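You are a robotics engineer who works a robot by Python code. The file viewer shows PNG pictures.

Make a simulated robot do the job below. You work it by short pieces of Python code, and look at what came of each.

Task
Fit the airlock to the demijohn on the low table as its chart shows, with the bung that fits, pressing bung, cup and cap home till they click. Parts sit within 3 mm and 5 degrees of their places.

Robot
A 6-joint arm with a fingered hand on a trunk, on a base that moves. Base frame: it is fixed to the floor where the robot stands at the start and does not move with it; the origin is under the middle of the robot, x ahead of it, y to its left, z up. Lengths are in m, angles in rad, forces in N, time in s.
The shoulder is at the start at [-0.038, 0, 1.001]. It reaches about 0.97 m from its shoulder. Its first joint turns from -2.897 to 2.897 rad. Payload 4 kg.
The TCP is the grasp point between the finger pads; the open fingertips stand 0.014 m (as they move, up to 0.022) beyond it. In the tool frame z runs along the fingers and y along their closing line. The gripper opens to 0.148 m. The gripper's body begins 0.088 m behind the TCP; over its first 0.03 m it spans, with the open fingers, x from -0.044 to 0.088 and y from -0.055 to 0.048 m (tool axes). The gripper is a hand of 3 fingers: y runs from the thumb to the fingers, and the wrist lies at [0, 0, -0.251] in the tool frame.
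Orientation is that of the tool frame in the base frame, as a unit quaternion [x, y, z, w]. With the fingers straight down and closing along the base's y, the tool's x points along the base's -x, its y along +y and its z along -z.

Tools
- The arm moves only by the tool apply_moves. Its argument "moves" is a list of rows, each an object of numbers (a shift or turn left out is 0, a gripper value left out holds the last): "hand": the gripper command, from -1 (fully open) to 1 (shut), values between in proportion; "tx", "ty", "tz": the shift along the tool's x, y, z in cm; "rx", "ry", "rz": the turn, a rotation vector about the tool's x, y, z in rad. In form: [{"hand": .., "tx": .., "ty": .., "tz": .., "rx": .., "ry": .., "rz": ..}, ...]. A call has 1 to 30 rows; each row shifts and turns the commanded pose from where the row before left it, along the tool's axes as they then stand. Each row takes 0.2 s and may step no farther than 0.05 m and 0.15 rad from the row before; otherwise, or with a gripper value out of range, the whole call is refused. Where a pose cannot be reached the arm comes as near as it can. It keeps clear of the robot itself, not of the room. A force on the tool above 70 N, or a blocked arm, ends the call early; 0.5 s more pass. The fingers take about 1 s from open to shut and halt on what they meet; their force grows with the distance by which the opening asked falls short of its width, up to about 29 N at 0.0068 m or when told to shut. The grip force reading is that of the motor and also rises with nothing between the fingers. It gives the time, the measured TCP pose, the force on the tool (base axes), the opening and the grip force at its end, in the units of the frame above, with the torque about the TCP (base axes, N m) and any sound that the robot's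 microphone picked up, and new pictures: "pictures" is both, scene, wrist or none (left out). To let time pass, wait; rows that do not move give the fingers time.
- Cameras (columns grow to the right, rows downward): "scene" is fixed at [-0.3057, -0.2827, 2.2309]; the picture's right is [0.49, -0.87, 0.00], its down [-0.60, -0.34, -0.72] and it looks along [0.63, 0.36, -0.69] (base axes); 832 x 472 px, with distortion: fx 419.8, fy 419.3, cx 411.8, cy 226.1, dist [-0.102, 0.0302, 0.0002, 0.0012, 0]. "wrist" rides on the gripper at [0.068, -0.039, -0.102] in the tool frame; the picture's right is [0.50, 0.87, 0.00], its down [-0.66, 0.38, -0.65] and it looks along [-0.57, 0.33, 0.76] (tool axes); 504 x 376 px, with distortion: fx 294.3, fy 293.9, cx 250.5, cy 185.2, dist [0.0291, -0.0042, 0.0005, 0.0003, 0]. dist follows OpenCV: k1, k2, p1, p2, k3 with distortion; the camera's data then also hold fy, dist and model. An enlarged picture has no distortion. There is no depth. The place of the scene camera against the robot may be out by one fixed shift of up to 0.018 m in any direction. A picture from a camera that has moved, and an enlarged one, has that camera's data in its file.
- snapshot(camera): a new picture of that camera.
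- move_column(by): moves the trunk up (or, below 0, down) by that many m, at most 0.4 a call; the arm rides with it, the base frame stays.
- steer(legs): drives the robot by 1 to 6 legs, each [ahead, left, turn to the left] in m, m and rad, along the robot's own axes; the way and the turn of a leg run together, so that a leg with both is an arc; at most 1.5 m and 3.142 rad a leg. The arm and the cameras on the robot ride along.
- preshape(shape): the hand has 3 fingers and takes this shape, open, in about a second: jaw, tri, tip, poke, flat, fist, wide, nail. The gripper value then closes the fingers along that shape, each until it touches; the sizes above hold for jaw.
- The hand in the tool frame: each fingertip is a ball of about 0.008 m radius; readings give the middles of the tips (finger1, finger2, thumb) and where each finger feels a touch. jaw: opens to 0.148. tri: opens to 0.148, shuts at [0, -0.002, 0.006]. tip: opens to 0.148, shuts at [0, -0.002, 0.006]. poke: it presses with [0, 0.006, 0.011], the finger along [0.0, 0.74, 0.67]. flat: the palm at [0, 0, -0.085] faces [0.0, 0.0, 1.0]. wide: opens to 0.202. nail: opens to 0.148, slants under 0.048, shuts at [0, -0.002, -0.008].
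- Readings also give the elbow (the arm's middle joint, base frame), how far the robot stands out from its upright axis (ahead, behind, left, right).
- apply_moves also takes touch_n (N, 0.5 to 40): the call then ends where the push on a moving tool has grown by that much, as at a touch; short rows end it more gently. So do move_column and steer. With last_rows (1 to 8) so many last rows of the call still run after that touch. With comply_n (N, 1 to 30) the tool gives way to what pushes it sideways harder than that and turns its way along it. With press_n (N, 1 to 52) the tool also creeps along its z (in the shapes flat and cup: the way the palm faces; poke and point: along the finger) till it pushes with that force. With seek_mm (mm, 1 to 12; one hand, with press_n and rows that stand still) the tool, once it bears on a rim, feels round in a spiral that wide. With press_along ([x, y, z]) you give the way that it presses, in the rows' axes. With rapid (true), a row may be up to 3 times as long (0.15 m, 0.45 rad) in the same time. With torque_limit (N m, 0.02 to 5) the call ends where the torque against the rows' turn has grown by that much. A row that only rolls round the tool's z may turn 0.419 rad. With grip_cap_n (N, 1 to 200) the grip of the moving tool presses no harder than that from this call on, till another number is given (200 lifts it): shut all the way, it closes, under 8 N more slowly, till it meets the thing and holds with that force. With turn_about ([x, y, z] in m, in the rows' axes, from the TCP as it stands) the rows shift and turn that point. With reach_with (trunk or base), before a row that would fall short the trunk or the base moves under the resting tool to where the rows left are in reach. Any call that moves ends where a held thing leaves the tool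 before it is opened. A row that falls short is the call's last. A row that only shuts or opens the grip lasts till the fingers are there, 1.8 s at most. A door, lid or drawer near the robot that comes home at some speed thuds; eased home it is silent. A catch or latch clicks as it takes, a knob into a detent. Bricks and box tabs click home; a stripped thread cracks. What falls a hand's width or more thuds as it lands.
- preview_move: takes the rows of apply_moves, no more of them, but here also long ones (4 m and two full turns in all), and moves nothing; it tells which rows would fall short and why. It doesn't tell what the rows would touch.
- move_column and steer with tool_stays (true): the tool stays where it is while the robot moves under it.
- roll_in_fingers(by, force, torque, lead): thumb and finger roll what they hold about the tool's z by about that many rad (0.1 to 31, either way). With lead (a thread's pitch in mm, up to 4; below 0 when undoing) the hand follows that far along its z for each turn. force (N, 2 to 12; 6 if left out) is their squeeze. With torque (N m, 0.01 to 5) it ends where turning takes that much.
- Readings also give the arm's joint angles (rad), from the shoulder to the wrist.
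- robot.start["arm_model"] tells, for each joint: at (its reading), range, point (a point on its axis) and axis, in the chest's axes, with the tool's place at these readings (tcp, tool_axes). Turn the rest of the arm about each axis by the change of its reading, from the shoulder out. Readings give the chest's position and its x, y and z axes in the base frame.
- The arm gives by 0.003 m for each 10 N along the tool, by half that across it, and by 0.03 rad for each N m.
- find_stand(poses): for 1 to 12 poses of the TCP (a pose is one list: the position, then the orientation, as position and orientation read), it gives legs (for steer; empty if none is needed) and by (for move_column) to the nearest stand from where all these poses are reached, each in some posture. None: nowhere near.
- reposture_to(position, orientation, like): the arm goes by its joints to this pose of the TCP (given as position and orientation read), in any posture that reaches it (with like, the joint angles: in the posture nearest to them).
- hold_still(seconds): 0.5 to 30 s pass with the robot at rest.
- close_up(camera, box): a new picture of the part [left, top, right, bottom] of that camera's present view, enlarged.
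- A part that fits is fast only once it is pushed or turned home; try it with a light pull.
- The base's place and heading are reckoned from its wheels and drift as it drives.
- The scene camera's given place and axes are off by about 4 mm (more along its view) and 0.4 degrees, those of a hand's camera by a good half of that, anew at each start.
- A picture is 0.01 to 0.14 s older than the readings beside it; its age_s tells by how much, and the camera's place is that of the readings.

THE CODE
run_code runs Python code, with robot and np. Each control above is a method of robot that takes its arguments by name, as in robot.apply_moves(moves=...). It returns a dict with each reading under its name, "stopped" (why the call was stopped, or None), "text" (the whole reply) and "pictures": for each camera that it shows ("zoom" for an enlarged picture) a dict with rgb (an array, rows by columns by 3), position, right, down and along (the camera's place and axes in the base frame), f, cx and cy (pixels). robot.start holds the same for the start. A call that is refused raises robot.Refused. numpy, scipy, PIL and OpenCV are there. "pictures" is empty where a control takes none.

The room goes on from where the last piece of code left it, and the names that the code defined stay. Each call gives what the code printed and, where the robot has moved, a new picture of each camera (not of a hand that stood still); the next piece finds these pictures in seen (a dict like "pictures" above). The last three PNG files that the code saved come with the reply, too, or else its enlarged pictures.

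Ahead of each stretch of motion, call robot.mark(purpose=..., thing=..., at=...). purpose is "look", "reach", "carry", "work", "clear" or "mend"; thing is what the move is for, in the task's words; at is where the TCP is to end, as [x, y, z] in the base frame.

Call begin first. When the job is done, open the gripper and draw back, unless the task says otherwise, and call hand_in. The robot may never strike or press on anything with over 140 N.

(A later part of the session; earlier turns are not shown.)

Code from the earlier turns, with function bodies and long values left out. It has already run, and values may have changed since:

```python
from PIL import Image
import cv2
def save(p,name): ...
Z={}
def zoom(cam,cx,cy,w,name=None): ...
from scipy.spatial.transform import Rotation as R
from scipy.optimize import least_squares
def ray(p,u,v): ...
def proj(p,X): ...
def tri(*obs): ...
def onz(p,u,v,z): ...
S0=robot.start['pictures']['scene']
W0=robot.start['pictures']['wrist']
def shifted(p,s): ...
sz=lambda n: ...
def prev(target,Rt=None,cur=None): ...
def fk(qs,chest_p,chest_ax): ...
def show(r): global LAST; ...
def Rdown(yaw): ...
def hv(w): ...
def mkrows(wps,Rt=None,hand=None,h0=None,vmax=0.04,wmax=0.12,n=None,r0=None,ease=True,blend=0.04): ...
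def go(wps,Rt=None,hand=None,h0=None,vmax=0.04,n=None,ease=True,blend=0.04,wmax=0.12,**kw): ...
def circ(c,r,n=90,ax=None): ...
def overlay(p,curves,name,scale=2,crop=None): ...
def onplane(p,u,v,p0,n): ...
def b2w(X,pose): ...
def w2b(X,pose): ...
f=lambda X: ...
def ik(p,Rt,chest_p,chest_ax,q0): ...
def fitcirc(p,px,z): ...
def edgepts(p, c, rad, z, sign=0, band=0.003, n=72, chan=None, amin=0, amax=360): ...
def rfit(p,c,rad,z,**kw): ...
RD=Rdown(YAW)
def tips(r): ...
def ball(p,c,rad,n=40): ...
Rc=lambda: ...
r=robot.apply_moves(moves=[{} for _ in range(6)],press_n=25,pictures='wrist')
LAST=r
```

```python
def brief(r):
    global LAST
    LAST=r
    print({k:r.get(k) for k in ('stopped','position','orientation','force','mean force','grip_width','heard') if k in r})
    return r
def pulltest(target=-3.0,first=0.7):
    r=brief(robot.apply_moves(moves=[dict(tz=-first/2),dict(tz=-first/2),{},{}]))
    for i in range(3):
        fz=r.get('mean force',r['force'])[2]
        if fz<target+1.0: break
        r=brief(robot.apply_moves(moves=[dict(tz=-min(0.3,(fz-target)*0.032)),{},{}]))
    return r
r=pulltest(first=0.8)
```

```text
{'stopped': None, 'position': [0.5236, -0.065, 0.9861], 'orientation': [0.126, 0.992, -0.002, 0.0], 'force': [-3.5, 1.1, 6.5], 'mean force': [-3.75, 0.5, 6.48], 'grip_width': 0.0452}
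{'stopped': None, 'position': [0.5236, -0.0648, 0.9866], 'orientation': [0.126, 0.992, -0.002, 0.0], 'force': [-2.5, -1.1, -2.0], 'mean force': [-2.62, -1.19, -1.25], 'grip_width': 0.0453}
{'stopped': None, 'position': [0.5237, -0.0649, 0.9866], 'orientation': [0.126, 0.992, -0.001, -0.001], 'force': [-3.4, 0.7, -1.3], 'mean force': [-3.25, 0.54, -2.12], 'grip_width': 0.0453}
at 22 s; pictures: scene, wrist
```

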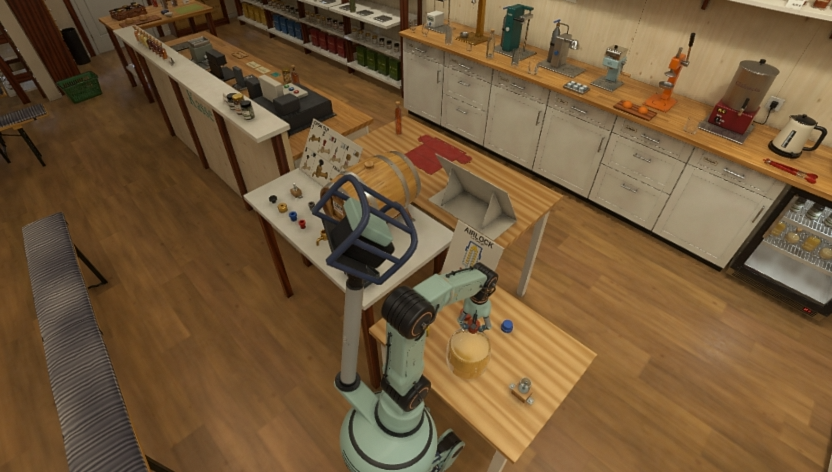

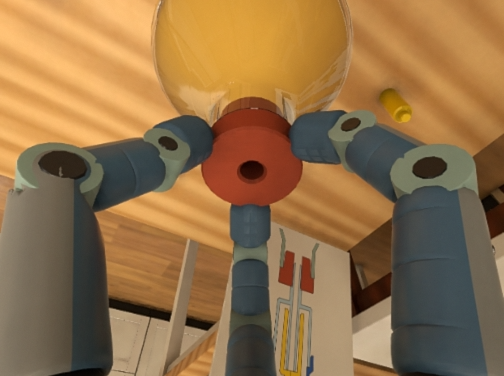

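```python
Z['v10']=zoom('wrist',250,135,170)
BUNG_TCP=np.array(LAST['position'])
K_=dict(neck=[0.525,-0.0638,0.970],med=[0.846,-0.2163,0.738],large=onz(Z['v3b'],97.5,308,0.738),small=onz(Z['v3b'],396,270,0.738),bell=onz(Z['v3b'],413,110,0.765),cap=onz(Z['v3a'],351,137,0.737))
print(K_)
def corr(p,x):
    q=dict(p);Rr=R.from_rotvec(x[3:]);q['position']=np.array(p['position'])+x[:3]
    for k in ('right','down','along'): q[k]=Rr.apply(p[k])
    return q
def calib(obs,ws):
    f=lambda x:np.r_[np.concatenate([proj(corr(Z[n],x),K_[k])[0]-uv for n,k,uv in obs]),x[:3]/0.015,x[3:]/ws]
    s=least_squares(f,np.zeros(6));print(s.x,s.fun.round(1));return s.x
XS=calib([('a','neck',(607,272)),('a','small',(214.5,122)),('a','large',(548.5,155)),('a','bell',(222,269)),('b','cap',(476,247)),('b','med',(668,190))],0.01)
X2=calib([('v2a','neck',(316,164)),('v2b','small',(377,257.5)),('v2b','large',(103,289)),('v2b','bell',(369,138.5)),('v2a','cap',(184,203)),('v2a','med',(76,266.5))],0.005)
cS=corr(Z['c'],XS);c2=corr(Z['v2c'],X2)
print('screw',tri((c2,413,148),(cS,343,214)),'corner',tri((c2,363,85),(cS,343,251)),tri((c2,397,64),(cS,333,273)))
print('tube base',tri((c2,232,121),(cS,442,235)))
for z in (0.78,0.79,0.80,0.81):
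    a=rfit(cS,onz(cS,464,183,z),0.0205,z,band=0.002);print(a[:3])
for z in (0.74,0.75,0.76): print(onz(cS,442,235,z))
```

```text
None {'f': 874.7, 'cx': 253.3, 'cy': 336.9} (376, 504, 3)
{'neck': [0.525, -0.0638, 0.97], 'med': [0.846, -0.2163, 0.738], 'large': array([0.7251, 0.0329, 0.738 ]), 'small': array([0.6546, 0.1942, 0.738 ]), 'bell': array([0.5631, 0.1382, 0.765 ]), 'cap': array([ 0.7613, -0.1426,  0.737 ])}
[ 0.0109 -0.0057  0.0006  0.0005 -0.0079  0.0126] [-0.2  0.1 -1.5 -0.2 -0.   0.5  1.6 -0.6  0.4  1.2 -0.3 -1.   0.7 -0.4
  0.   0.1 -0.8  1.3]
[ 0.0031  0.0007 -0.0016 -0.004  -0.0011  0.0027] [ 0.4  0.   1.4  0.3 -0.9 -0.9 -0.9  0.  -0.9  0.4  0.8  0.2  0.2  0.
 -0.1 -0.8 -0.2  0.5]
screw (array([ 0.5257, -0.2588,  0.7066]), [0.0002, 0.0002]) corner (array([ 0.4997, -0.2656,  0.7289]), [0.0017, 0.0017]) (array([ 0.4998, -0.2643,  0.7038]), [0.0002, 0.0002])
tube base (array([ 0.5154, -0.2993,  0.7508]), [0.001, 0.001])
(array([ 0.5245, -0.2989,  0.78  ]), np.float64(0.020304465478003686), np.float64(9.75929348799344e-05))
(array([ 0.5188, -0.2988,  0.79  ]), np.float64(0.020157800964703175), np.float64(9.19336962975463e-05))
(array([ 0.5132, -0.2988,  0.8   ]), np.float64(0.02001992920221563), np.float64(0.00010166328608490934))
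(array([ 0.5075, -0.2987,  0.81  ]), np.float64(0.019884679807542407), np.float64(0.0001022832574044466))
[ 0.5202 -0.2991  0.74  ]
[ 0.5147 -0.2991  0.75  ]
[ 0.5093 -0.299   0.76  ]
at 22 s; pictures: 073_zoom.png
```

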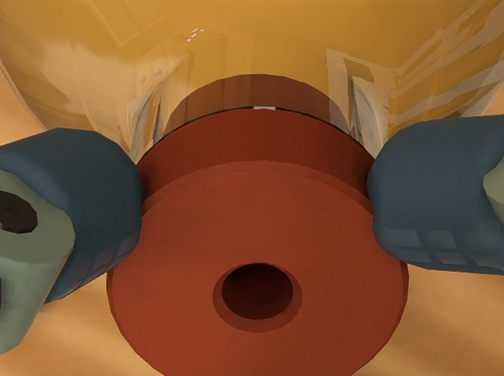

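```python
robot.mark(purpose='clear',thing='bung',at=[0.524,-0.065,1.02])
r=brief(robot.apply_moves(moves=[dict(hand=hv(0.068))]))
Z['v11']=zoom('wrist',250,135,170,'v11')
robot.mark(purpose='reach',thing='cup',at=[0.515,-0.299,0.782])
r=go([[0.524,-0.065,1.04],[0.516,-0.295,1.02],[0.515,-0.299,0.845]],RD,pictures='both',blend=0.06)
Z['v12']=zoom('wrist',250,105,170,'v12')
```

```text
{'stopped': None, 'position': [0.5251, -0.064, 0.9877], 'orientation': [0.125, 0.992, 0.0, 0.001], 'force': [-1.3, -0.7, 0.2], 'mean force': [-1.47, 0.19, -0.34], 'grip_width': 0.0677}
v11 {'f': 874.7, 'cx': 253.3, 'cy': 336.9} (376, 504, 3)
clock: 26.5
position: [0.5133, -0.299, 0.8461]
orientation: [0.128, 0.992, 0.0, -0.002]
force: [-0.1, 0.3, 0.8]
moment: [0.03, -0.01, -0.03]
grip_width: 0.0674
gripper_force: 0.0
fingertips: [[0.0373, 0.0211, 0.0064], [-0.0353, 0.0211, 0.0062], [-0.0001, -0.0425, 0.0055]]
joint angles: [0.572, 0.25, 0.0, 1.991, 0.157, 0.744, -2.251]
elbow: [0.3545, -0.0874, 1.3265]
joints allow a turn about the tool's z of: [5.236, -0.698]
robot x, y, heading: [0.243, 0.0079, -0.257]
v12 {'f': 874.3, 'cx': 253.5, 'cy': 425.3} (376, 504, 3)
at 26 s; pictures: scene, wrist, v11.png, v12.png
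```

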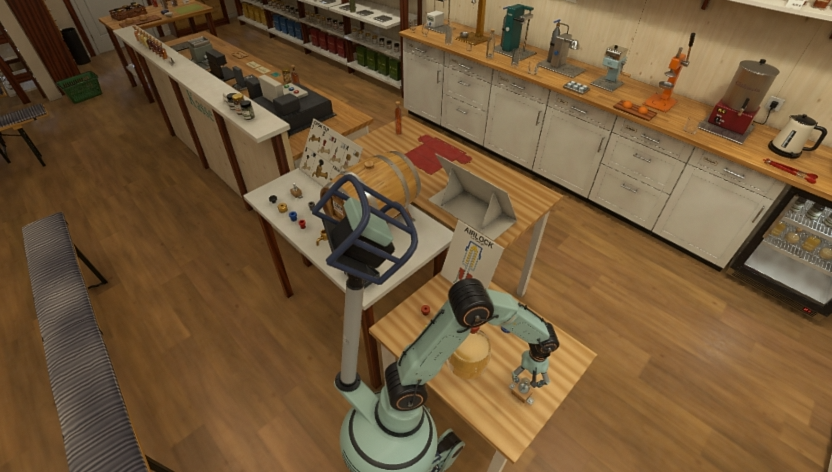

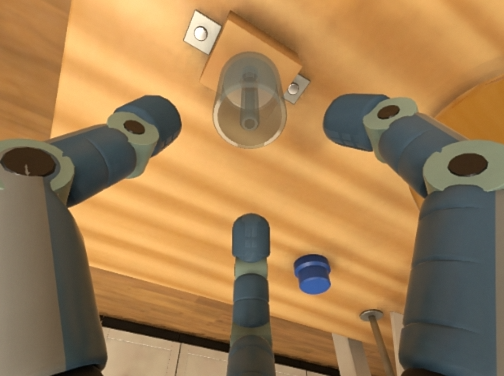

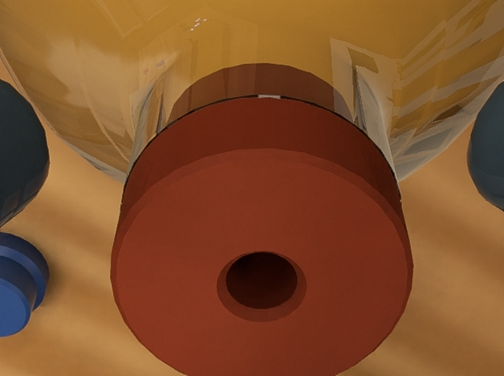

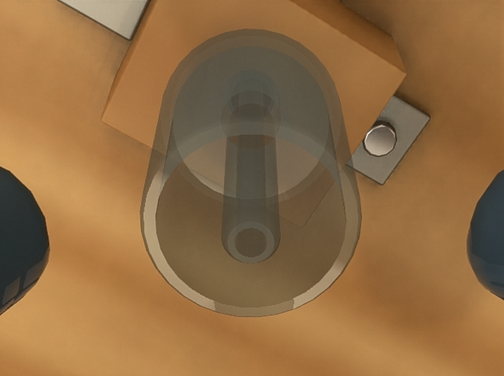

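```python
p=Z['v12']
rim=[(141,222),(362,212),(251,317),(180,291),(325,287),(155,262),(349,260)]
for z in (0.792,0.796,0.80):
    print(z,fitcirc(p,rim,z),'tube',onz(p,250.5,242,z+0.006))
print(tri((p,250.5,242),(cS,466,177)), tri((p,380,139),(cS,343,214)))
c=fitcirc(p,rim,0.796)[0];rr=c[2];c=np.r_[c[:2],0]
def cupmodel(c,zr,rr=0.021,ax=None):
    ax=ax or R.identity()
    o=np.r_[c[:2],zr]
    return [circ(o+ax.apply([0,0,dz]),q,n=n,ax=ax) for dz,q,n in [(0,rr,90),(0,rr-0.003,90),(0.006,0.004,30),(-0.050,rr,90),(-0.048,0.0055,30),(-0.0665,0.007,30),(-0.0925,0.004,20)]]
overlay(p,cupmodel(c,0.796,rr),'o')
```

```text
0.792 (array([ 0.5166, -0.2975,  0.0216]), np.float64(0.00045235817662390987)) tube [ 0.5174 -0.2974  0.798 ]
0.796 (array([ 0.5145, -0.2981,  0.021 ]), np.float64(0.0004407963048120578)) tube [ 0.5153 -0.298   0.802 ]
0.8 (array([ 0.5125, -0.2986,  0.0205]), np.float64(0.00042923443301868744)) tube [ 0.5132 -0.2986  0.806 ]
(array([ 0.5118, -0.2989,  0.8081]), [0.0002, 0.0002]) (array([ 0.5225, -0.2588,  0.7124]), [0.0001, 0.0001])
at 26 s; pictures: o.png
```

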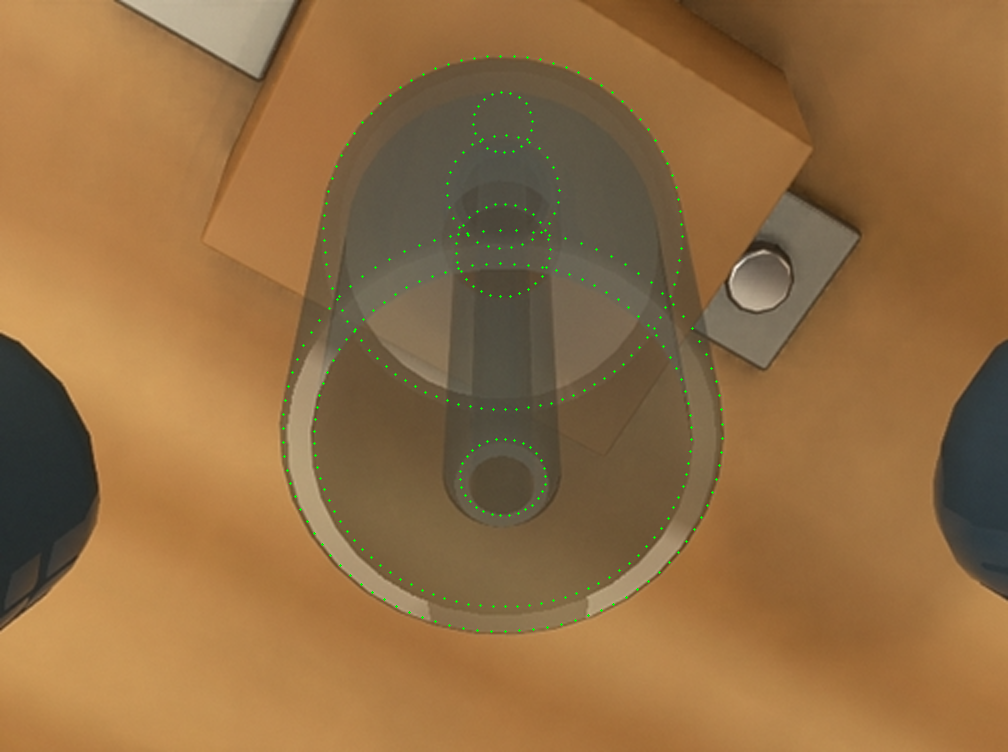

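```python
r=go([[0.5135,-0.299,0.782]],None,hand=hv(0.056),h0=hv(0.068),vmax=0.02,pictures='wrist')
Z['v13']=zoom('wrist',250,175,220,'v13')
```

```text
clock: 28.1
position: [0.5138, -0.3003, 0.7815]
orientation: [0.128, 0.992, 0.0, -0.001]
force: [0.6, 0.4, 0.2]
moment: [0.0, 0.01, 0.01]
grip_width: 0.0571
gripper_force: 0.1
fingertips: [[0.0306, 0.0181, 0.0067], [-0.0312, 0.0181, 0.0063], [0.0, -0.0359, 0.0055]]
joint angles: [0.557, 0.375, 0.0, 2.019, 0.187, 0.588, -2.276]
elbow: [0.3814, -0.1252, 1.3004]
joints allow a turn about the tool's z of: [5.236, -0.698]
robot x, y, heading: [0.243, 0.0079, -0.257]
v13 {'f': 675.1, 'cx': 253.1, 'cy': 211.4} (376, 504, 3)
at 28 s; pictures: scene, wrist, v13.png
```

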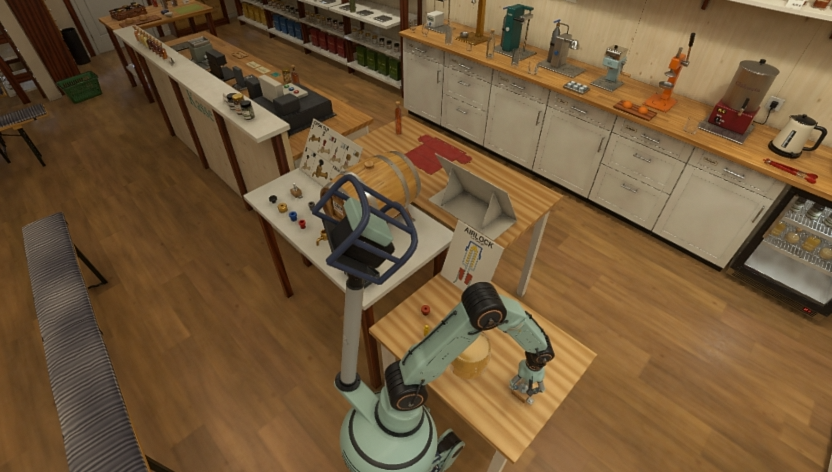

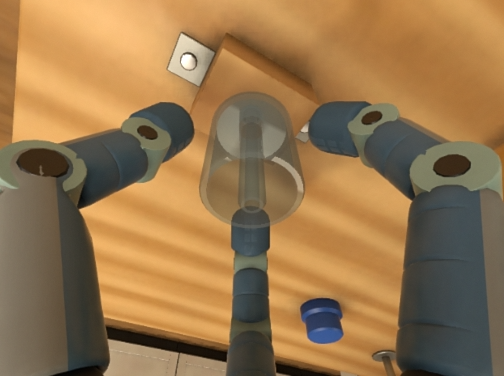

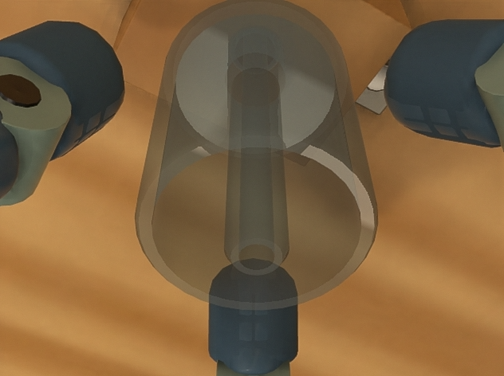

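```python
p=Z['v13']
rim=[(136,218),(377,215),(257,310),(175,285),(340,284),(150,258),(365,255)]
for z in (0.794,0.796,0.798,0.80):
    print(z,fitcirc(p,rim,z),'tube',onz(p,256.5,257,z+0.006))
print(tri((p,256.5,257),(Z['v12'],250.5,242)))
def toolpose(p):
    # tool frame as implied by a wrist picture's camera data
    Rw=np.stack([p['right'],p['down'],p['along']],1)
    A=Rw@RCAM.T;U,_,Vt=np.linalg.svd(A);A=U@Vt
    return np.array(p['position'])-A@TCAM,R.from_matrix(A)
R0_=R.from_quat(robot.start['orientation']).as_matrix()
RCAM=R0_.T@np.stack([W0['right'],W0['down'],W0['along']],1);TCAM=R0_.T@(W0['position']-np.array(robot.start['position']))
print(TCAM)
for k in ('v7b','v8','v10','v11','v12','v13'):
    t,A=toolpose(Z[k]);print(k,t,A.as_quat())
t,A=toolpose(Z['v7b']);print('bung in tool',A.inv().apply(np.array([0.5267,-0.0665,1.06])-t))
t,A=toolpose(Z['v13']);print('cup in tool',A.inv().apply(np.r_[fitcirc(p,rim,0.796)[0][:2],0.796]-t))
c=fitcirc(p,rim,0.796)[0]
overlay(p,cupmodel(c,0.796,c[2]),'o')
```

```text
0.794 (array([ 0.5175, -0.2977,  0.0212]), np.float64(0.0002912565969394876)) tube [ 0.5183 -0.2976  0.8   ]
0.796 (array([ 0.5158, -0.2982,  0.0208]), np.float64(0.00028473349265054765)) tube [ 0.5164 -0.2981  0.802 ]
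0.798 (array([ 0.514 , -0.2987,  0.0203]), np.float64(0.0002782103884032723)) tube [ 0.5145 -0.2987  0.804 ]
0.8 (array([ 0.5123, -0.2992,  0.0198]), np.float64(0.00027168728413441007)) tube [ 0.5126 -0.2992  0.806 ]
(array([ 0.5141, -0.2985,  0.8044]), [0.0002, 0.0002])
[ 0.0678 -0.0396 -0.102 ]
v7b [ 0.5248 -0.0671  1.0592] [ 0.1239  0.9923 -0.0012  0.0004]
v8 [ 0.5243 -0.0638  1.0144] [ 0.1236  0.9923 -0.0012 -0.0004]
v10 [ 0.5237 -0.0641  0.9861] [ 0.1246  0.9922 -0.0013 -0.0017]
v11 [ 0.5246 -0.0646  0.9883] [ 0.1236  0.9923 -0.0005  0.0005]
v12 [ 0.5125 -0.2977  0.8463] [ 0.1263  0.992   0.0007 -0.0017]
v13 [ 0.5146 -0.2986  0.7811] [ 0.1276  0.9918  0.0006 -0.0017]
bung in tool [-0.0017  0.0011 -0.0008]
cup in tool [-0.001   0.0007 -0.0149]
at 28 s; pictures: o.png
```

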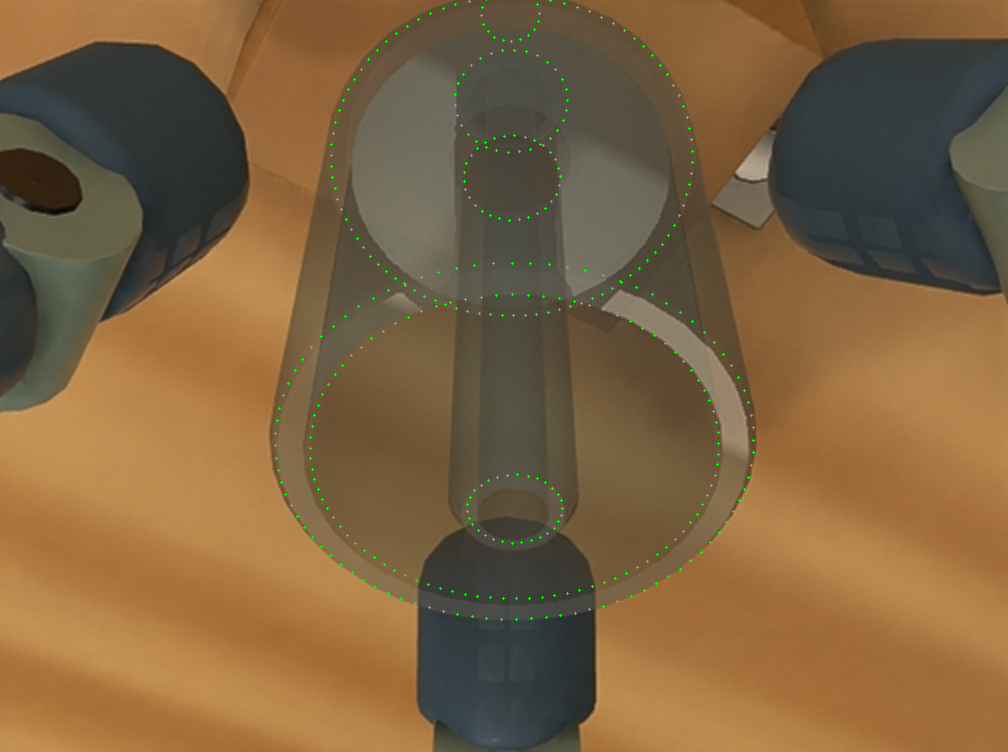

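```python
r=brief(robot.apply_moves(moves=[dict(hand=hv(0.046)),dict(hand=hv(0.039)),dict(hand=1.0)]))
print(r['fingertips'],r.get('touch'))
Z['v14']=zoom('wrist',250,160,220,'v14')
robot.mark(purpose='carry',thing='cup',at=[0.524,-0.064,1.038])
r=brief(robot.apply_moves(moves=[dict(tz=-0.4),dict(tz=-0.8),dict(tz=-1.2),dict(tz=-1.6)],touch_n=12,pictures='wrist'))
Z['v15']=zoom('wrist',250,160,220,'v15')
```

```text
{'stopped': None, 'position': [0.5138, -0.3003, 0.7811], 'orientation': [0.128, 0.992, 0.0, -0.001], 'force': [-0.2, 0.6, 0.3], 'mean force': [-0.17, -0.06, -0.03], 'grip_width': 0.0423}
[[0.023, 0.014, 0.005], [-0.0213, 0.0117, 0.0047], [-0.0002, -0.025, 0.0041]] [[0.0191, 0.0101, 0.0044], [-0.0173, 0.0113, 0.004], [0.001, -0.0211, 0.004]]
v14 {'f': 675.5, 'cx': 253.2, 'cy': 245.8} (376, 504, 3)
{'stopped': None, 'position': [0.5146, -0.3004, 0.8219], 'orientation': [0.128, 0.992, 0.0, -0.001], 'force': [-0.1, -0.1, -0.6], 'grip_width': 0.0423}
v15 {'f': 675.5, 'cx': 253.2, 'cy': 245.8} (376, 504, 3)
at 32 s; pictures: scene, wrist, v14.png, v15.png
```

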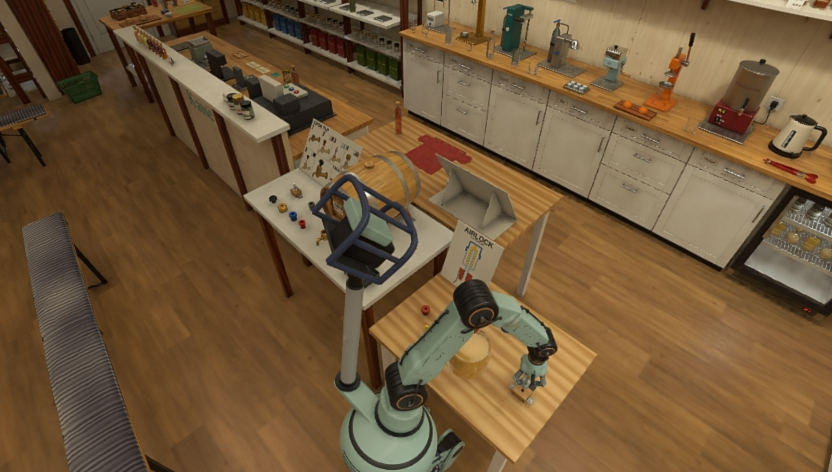

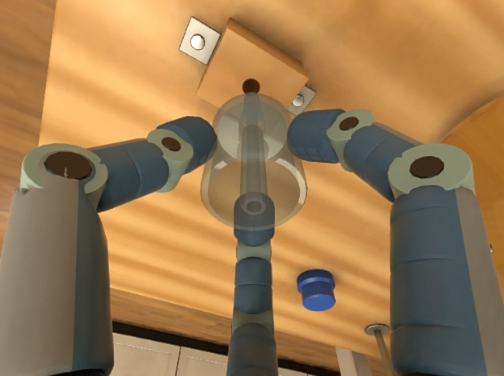

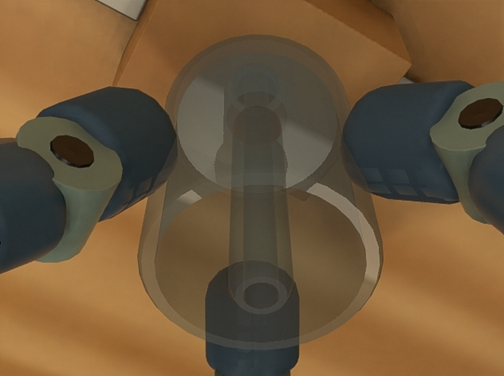

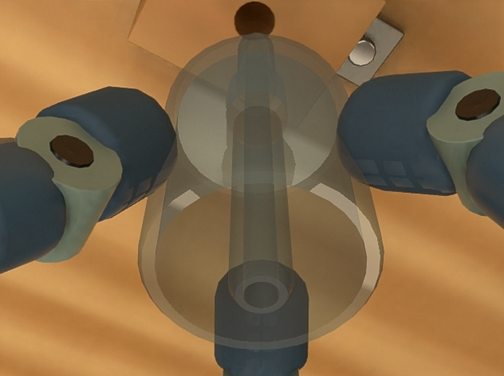

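```python
r=go([[0.516,-0.29,1.10],[0.524,-0.10,1.115],[0.5245,-0.0645,1.088]],RD,pictures='both',blend=0.09)
Z['v16']=zoom('wrist',250,150,220,'v16')
Z['v16b']=zoom('wrist',252,100,100,'v16b')
u,v=proj(corr(S0,XS),[0.525,-0.064,1.02])[0]
Z['s16']=zoom('scene',u,v,90,'s16')
```

```text
clock: 34.9
position: [0.5246, -0.0625, 1.0886]
orientation: [0.128, 0.992, -0.001, -0.001]
force: [-0.7, -0.2, 0.2]
moment: [0.02, 0.0, 0.02]
grip_width: 0.042
gripper_force: 29.3
fingertips: [[0.0246, 0.012, 0.0047], [-0.0196, 0.0133, 0.0036], [0.0003, -0.0264, 0.004]]
touch: [[0.0199, 0.0089, 0.0037], [-0.0165, 0.0111, 0.0042], [-0.0009, -0.0211, 0.005]]
joint angles: [-0.007, -0.333, 0.0, 1.925, -0.003, 1.354, -1.564]
elbow: [0.194, 0.0231, 1.3771]
joints allow a turn about the tool's z of: [4.538, -1.396]
robot x, y, heading: [0.243, 0.0079, -0.257]
v16 {'f': 675.8, 'cx': 253.1, 'cy': 268.5} (376, 504, 3)
v16b {'f': 1486.3, 'cx': 244.3, 'cy': 617.5} (376, 504, 3)
s16 {'f': 3786.9, 'cx': -161.9, 'cy': -605.0} (474, 832, 3)
at 35 s; pictures: scene, wrist, v16.png, v16b.png, s16.png
```

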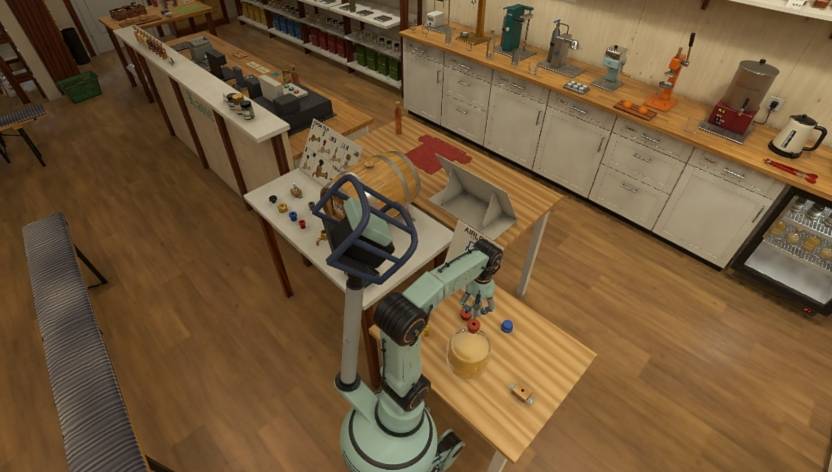

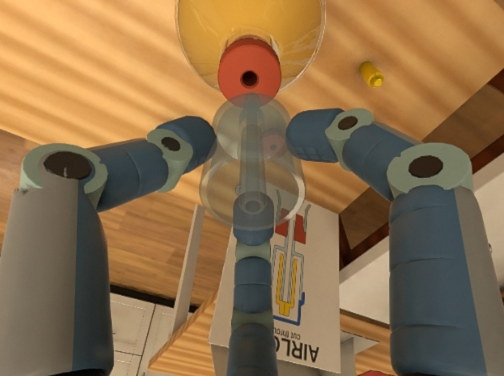

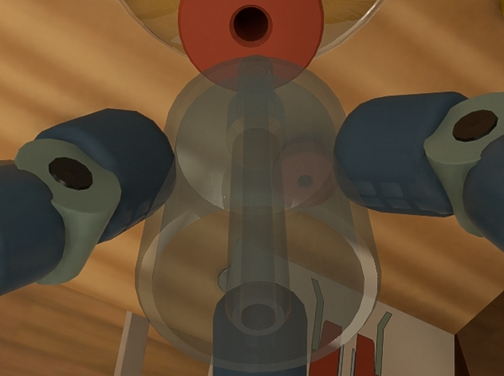

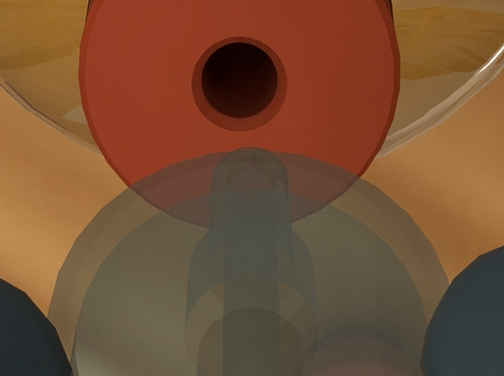

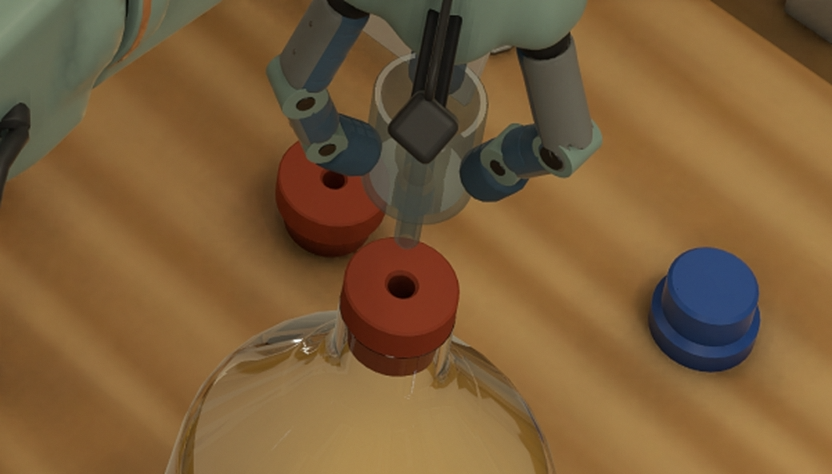

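```python
p=Z['v16b']
for z in (0.984,0.986,0.988):
    a=rfit(p,onz(p,239.5,84,z),0.0065,z,band=0.0007);b=rfit(p,a[0],0.0221,z,band=0.0006,amin=-80,amax=110);print(z,a[:3],b[:3])
t,A=toolpose(p);print('tool',t,A.as_quat())
hole=rfit(p,onz(p,239.5,84,0.986),0.0065,0.986,band=0.0007)[0]
print('hole in tool',A.inv().apply(hole-t))
t5,A5=toolpose(Z['v15'])
for z in (0.728,0.730,0.732): print('block hole in tool',A5.inv().apply(onz(Z['v15'],254.5,20,z)-t5))
zr=t[2]+0.015
rim=[(137,281),(381,278),(259,371),(175,344),(345,343)]
q=Z['v16']
c=rfit(q,onz(q,259,283,zr),0.021,zr,band=0.001,amin=-90,amax=120);print(c[:3],A.inv().apply(c[0]-t))
for L in (0.090,0.0925,0.095): print(L,A.inv().apply(onz(p,251,174,zr-L)-t))
overlay(q,cupmodel(c[0],zr,c[1]),'o')
overlay(p,cupmodel(c[0],zr,c[1])+[circ(np.r_[hole[:2],zr-0.0925],0.0035,30)],'o2')
```

```text
0.984 (array([ 0.5268, -0.0639,  0.984 ]), np.float64(0.0067126240340362985), np.float64(1.3541199285022239e-05)) (array([ 0.5264, -0.064 ,  0.984 ]), np.float64(0.022491431155232174), np.float64(3.0203703854984193e-05))
0.986 (array([ 0.526 , -0.0641,  0.986 ]), np.float64(0.006647229295911066), np.float64(1.668064437636155e-05)) (array([ 0.5256, -0.0642,  0.986 ]), np.float64(0.02227814061130992), np.float64(2.988341414852415e-05))
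0.988 (array([ 0.5253, -0.0643,  0.988 ]), np.float64(0.006583273970539628), np.float64(1.6159609239496057e-05)) (array([ 0.5249, -0.0644,  0.988 ]), np.float64(0.022055071117232313), np.float64(2.8264001188523305e-05))
tool [ 0.5253 -0.0629  1.0886] [ 0.1272  0.9919 -0.0002 -0.0011]
hole in tool [-0.0012 -0.0009  0.1026]
block hole in tool [-0.0018  0.0008  0.0933]
block hole in tool [-0.0011  0.0004  0.0913]
block hole in tool [-0.0004 -0.0001  0.0893]
(array([ 0.5255, -0.0632,  1.1036]), np.float64(0.020918458007885814), np.float64(0.00030264499431975796)) [-0.0002 -0.0002 -0.015 ]
0.09 [-0.001   0.0008  0.075 ]
0.0925 [-0.0019  0.0014  0.0775]
0.095 [-0.0029  0.002   0.08  ]
at 35 s; pictures: o.png, o2.png
```

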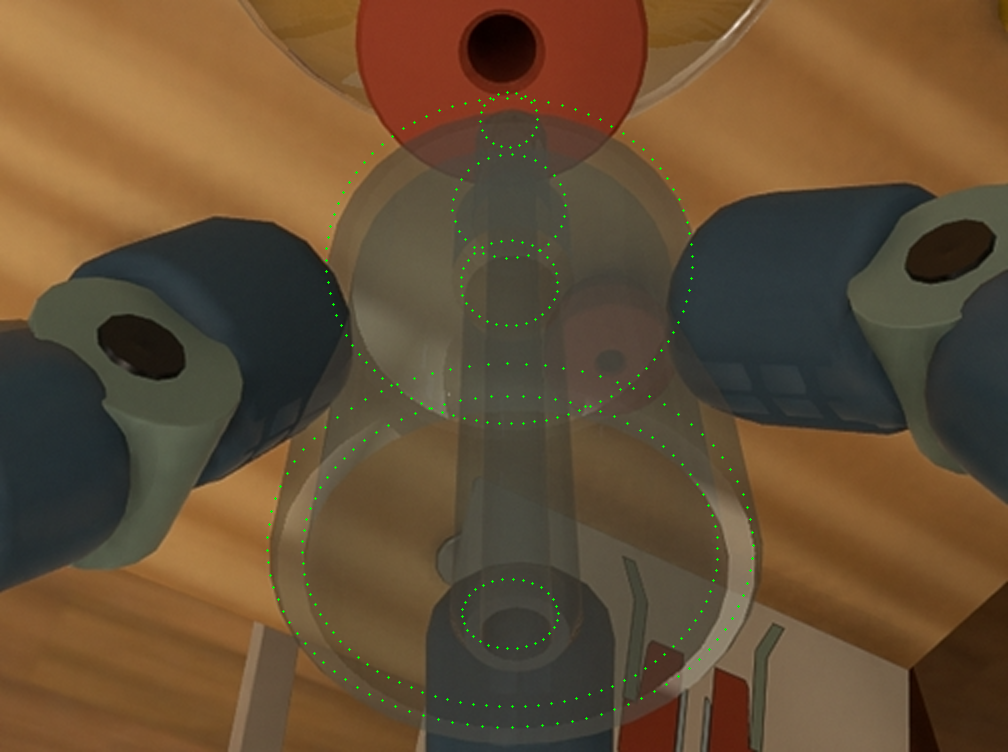

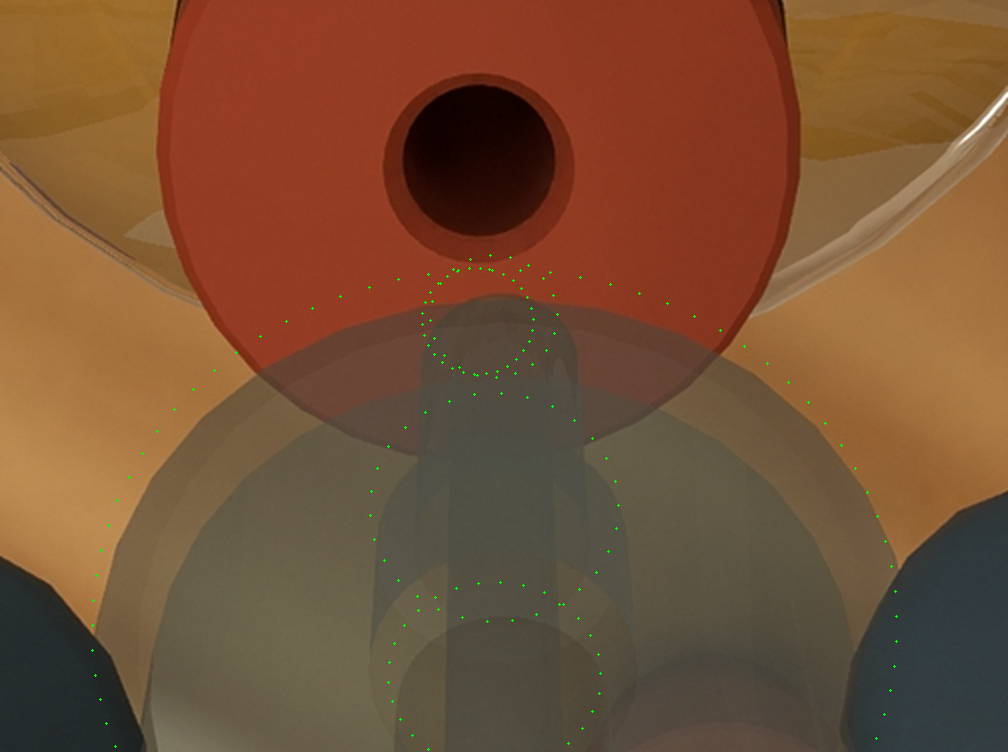

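```python
r=brief(robot.apply_moves(moves=[dict(tx=0.03,ty=-0.11,tz=0.8),dict(tx=0.02,ty=-0.08,tz=0.8),dict(tz=0.5)]))
Z['v17b']=p=zoom('wrist',252,100,100,'v17b')
t,A=toolpose(p)
a=rfit(p,[0.5255,-0.0642],0.0221,0.987,band=0.002,amin=90,amax=300);print(a[:3],'hole in tool',A.inv().apply(a[0]-t))
Z['s17']=zoom('scene',u,v,70,'s17')
```

```text
{'stopped': None, 'position': [0.5242, -0.0651, 1.0675], 'orientation': [0.128, 0.992, 0.0, -0.001], 'force': [-0.5, -0.2, -0.1], 'grip_width': 0.0418}
v17b {'f': 1486.3, 'cx': 244.3, 'cy': 617.5} (376, 504, 3)
(array([ 0.5238, -0.0645,  0.987 ]), np.float64(0.022123645625579433), np.float64(6.0451175786967876e-05)) hole in tool [-0.0005  0.0006  0.0791]
s17 {'f': 4861.5, 'cx': -324.3, 'cy': -842.7} (474, 832, 3)
at 36 s; pictures: scene, wrist, v17b.png, s17.png
```

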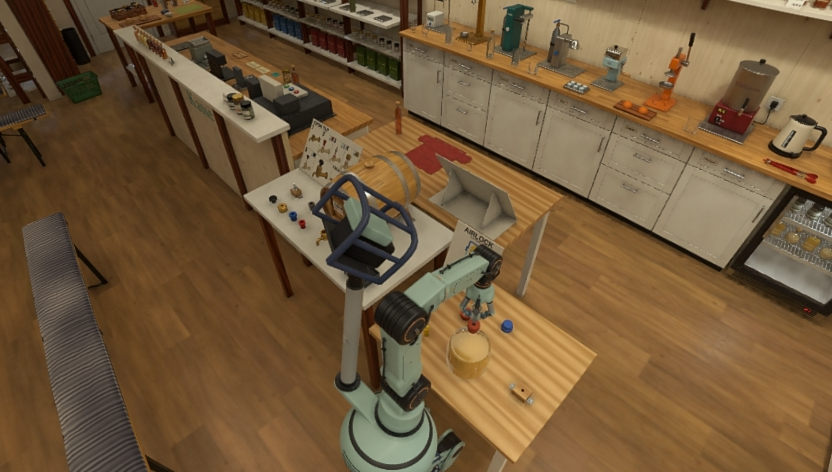

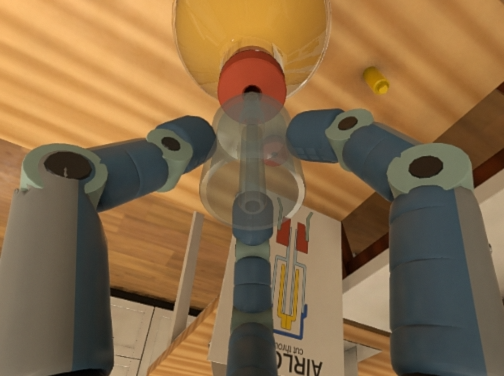

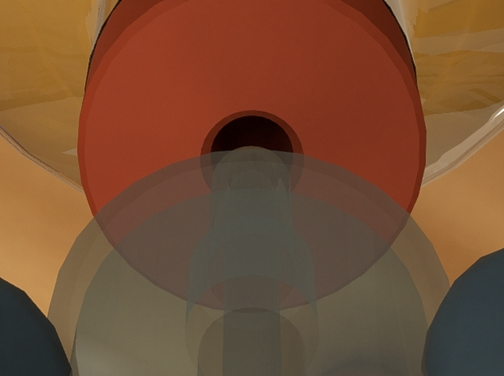

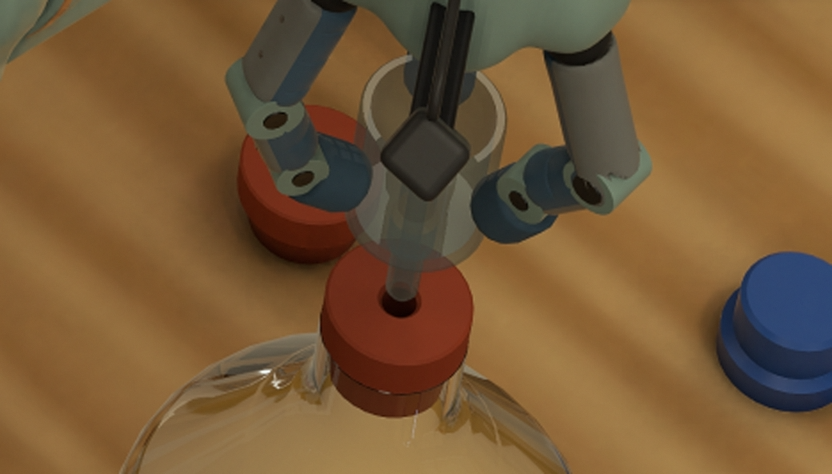

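```python
r=brief(robot.apply_moves(moves=[dict(tx=0.06,ty=-0.03,tz=0.2)]+[dict(tz=0.4)]*8,touch_n=6))
Z['s18']=zoom('scene',u,v,70,'s18')
```

```text
{'stopped': "stopped in row 9: the force on the tool changed by as much as was asked; the commanded pose now lies on the row's line, as far along as the tool got", 'position': [0.5233, -0.0651, 1.0365], 'orientation': [0.128, 0.992, -0.001, 0.0], 'force': [2.6, 1.0, 0.6], 'grip_width': 0.0428, 'heard': 'snap'}
s18 {'f': 4861.5, 'cx': -324.3, 'cy': -842.7} (474, 832, 3)
at 39 s; pictures: scene, wrist, s18.png
```

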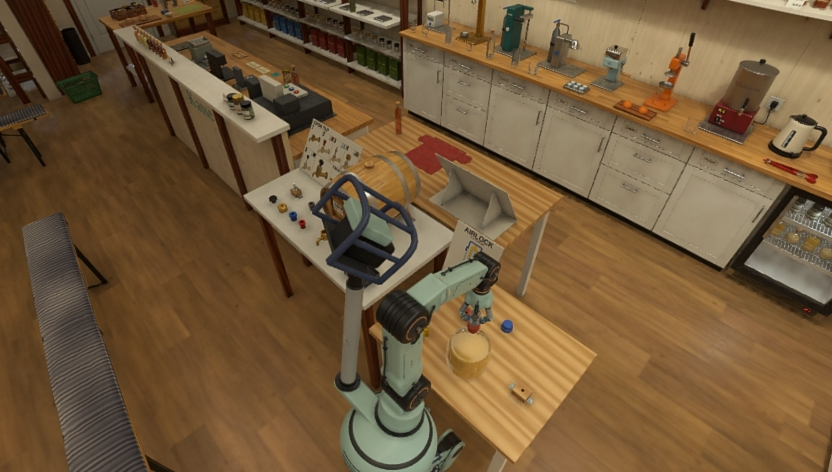

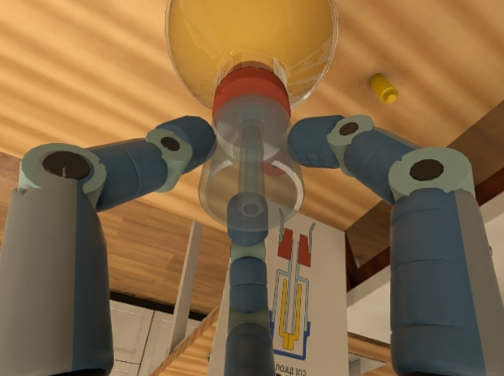

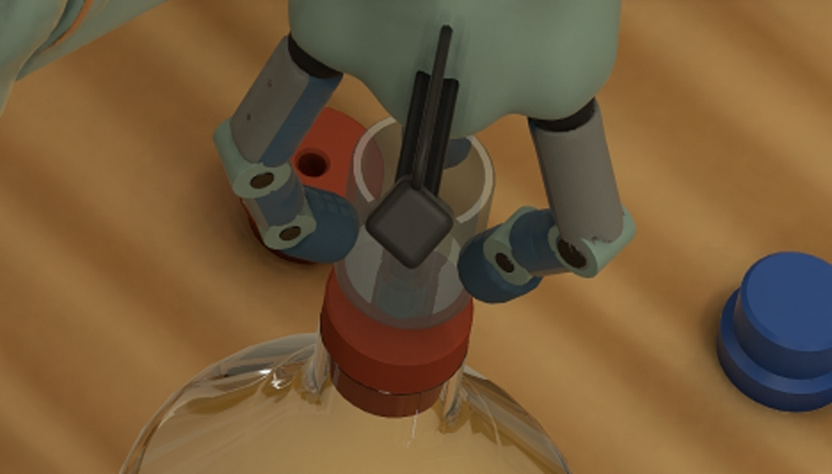

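```python
robot.mark(purpose='work',thing='cup',at=[0.5235,-0.065,1.036])
r=brief(robot.apply_moves(moves=[{} for _ in range(4)],press_n=16))
fz=r['force'][2]
r=pulltest(first=float(np.clip((fz+3)*0.042,0.2,0.9)))
Z['v19']=zoom('wrist',250,150,220,'v19')
```

```text
{'stopped': None, 'position': [0.5233, -0.0645, 1.0364], 'orientation': [0.129, 0.992, -0.001, 0.002], 'force': [2.9, 0.9, 15.7], 'mean force': [2.42, 1.66, 11.4], 'grip_width': 0.043}
{'stopped': None, 'position': [0.5245, -0.0646, 1.0358], 'orientation': [0.13, 0.991, 0.0, -0.001], 'force': [2.0, 2.1, -2.2], 'mean force': [2.36, 1.57, -1.91], 'grip_width': 0.043}
{'stopped': None, 'position': [0.524, -0.0653, 1.0386], 'orientation': [0.129, 0.992, 0.0, -0.002], 'force': [0.7, -0.8, -0.3], 'mean force': [1.64, 0.42, 0.08], 'grip_width': 0.0424, 'heard': 'pop'}
{'stopped': None, 'position': [0.5239, -0.0643, 1.0386], 'orientation': [0.129, 0.992, -0.001, -0.002], 'force': [0.0, 0.3, -0.3], 'mean force': [0.22, 0.29, -0.99], 'grip_width': 0.0431}
{'stopped': None, 'position': [0.5226, -0.0646, 1.0394], 'orientation': [0.129, 0.992, -0.001, -0.002], 'force': [0.5, -0.6, -0.8], 'mean force': [0.42, -0.51, -1.06], 'grip_width': 0.0431}
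v19 {'f': 675.8, 'cx': 253.1, 'cy': 268.5} (376, 504, 3)
at 44 s; pictures: scene, wrist, v19.png
```

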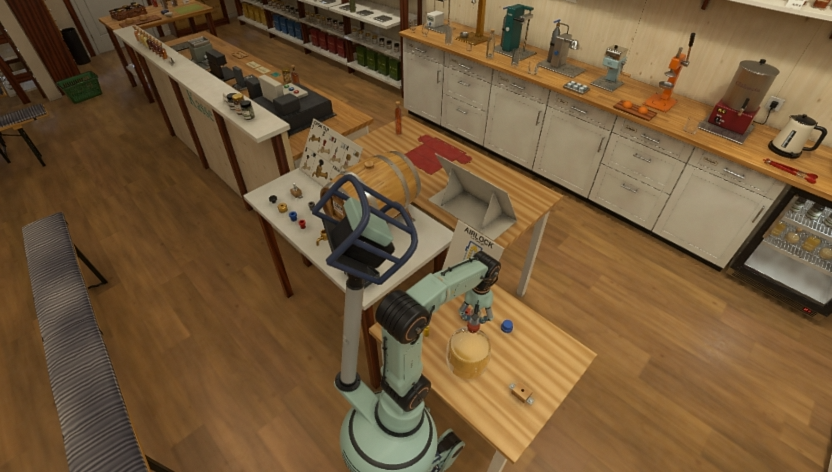

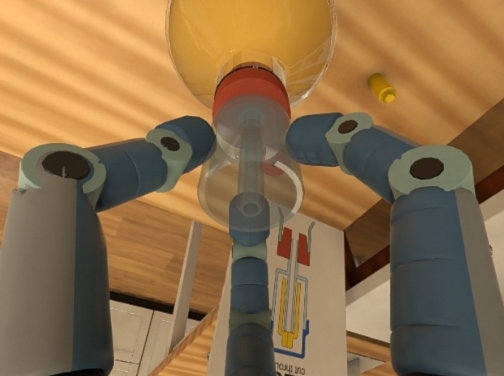

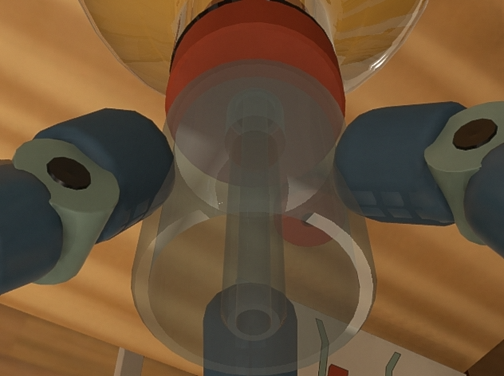

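```python
Z['s19']=zoom('scene',u,v,70,'s19')
Z['v19b']=zoom('wrist',252,85,100,'v19b')
a=Z['s18']['rgb'][200:440,290:510];b=Z['s19']['rgb'][200:440,290:510];c=Z['s17']['rgb'][200:440,290:510]
Image.fromarray(cv2.resize(np.hstack([c,a,b]),None,fx=2,fy=2,interpolation=cv2.INTER_CUBIC)).save('cmp.png')
```

```text
s19 {'f': 4861.5, 'cx': -324.3, 'cy': -842.7} (474, 832, 3)
v19b {'f': 1486.3, 'cx': 244.3, 'cy': 692.7} (376, 504, 3)
at 44 s; pictures: s19.png, v19b.png, cmp.png
```

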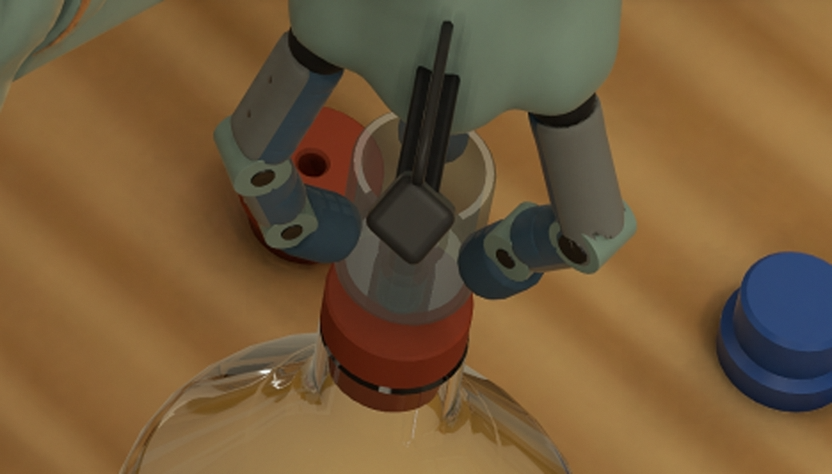

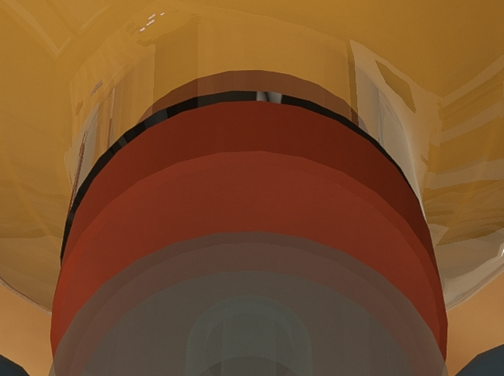

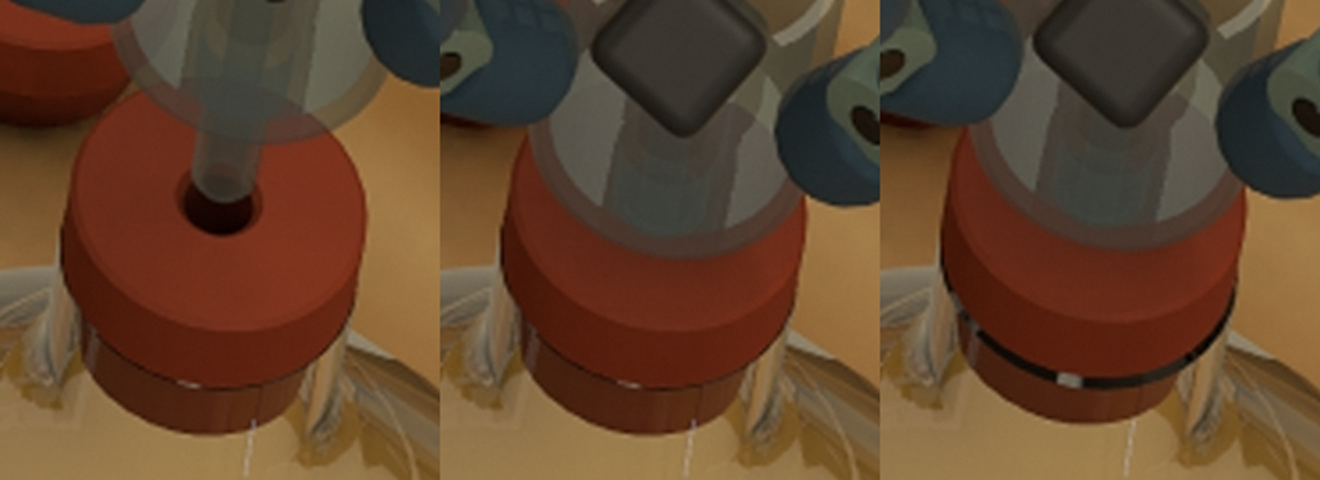

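```python
robot.mark(purpose='mend',thing='bung',at=[0.524,-0.0645,1.036])
r=brief(robot.apply_moves(moves=[dict(tx=-0.03,ty=0.03)]+[{} for _ in range(5)],press_n=22))
print(r['moment'])
Z['s20']=zoom('scene',u,v,70,'s20')
```

```text
{'stopped': None, 'position': [0.5235, -0.065, 1.035], 'orientation': [0.129, 0.992, 0.0, 0.001], 'force': [0.1, 0.2, 21.8], 'mean force': [-0.71, 1.17, 18.34], 'grip_width': 0.0435}
[-0.04, 0.07, -0.04]
s20 {'f': 4861.5, 'cx': -324.3, 'cy': -842.7} (474, 832, 3)
at 45 s; pictures: scene, wrist, s20.png
```

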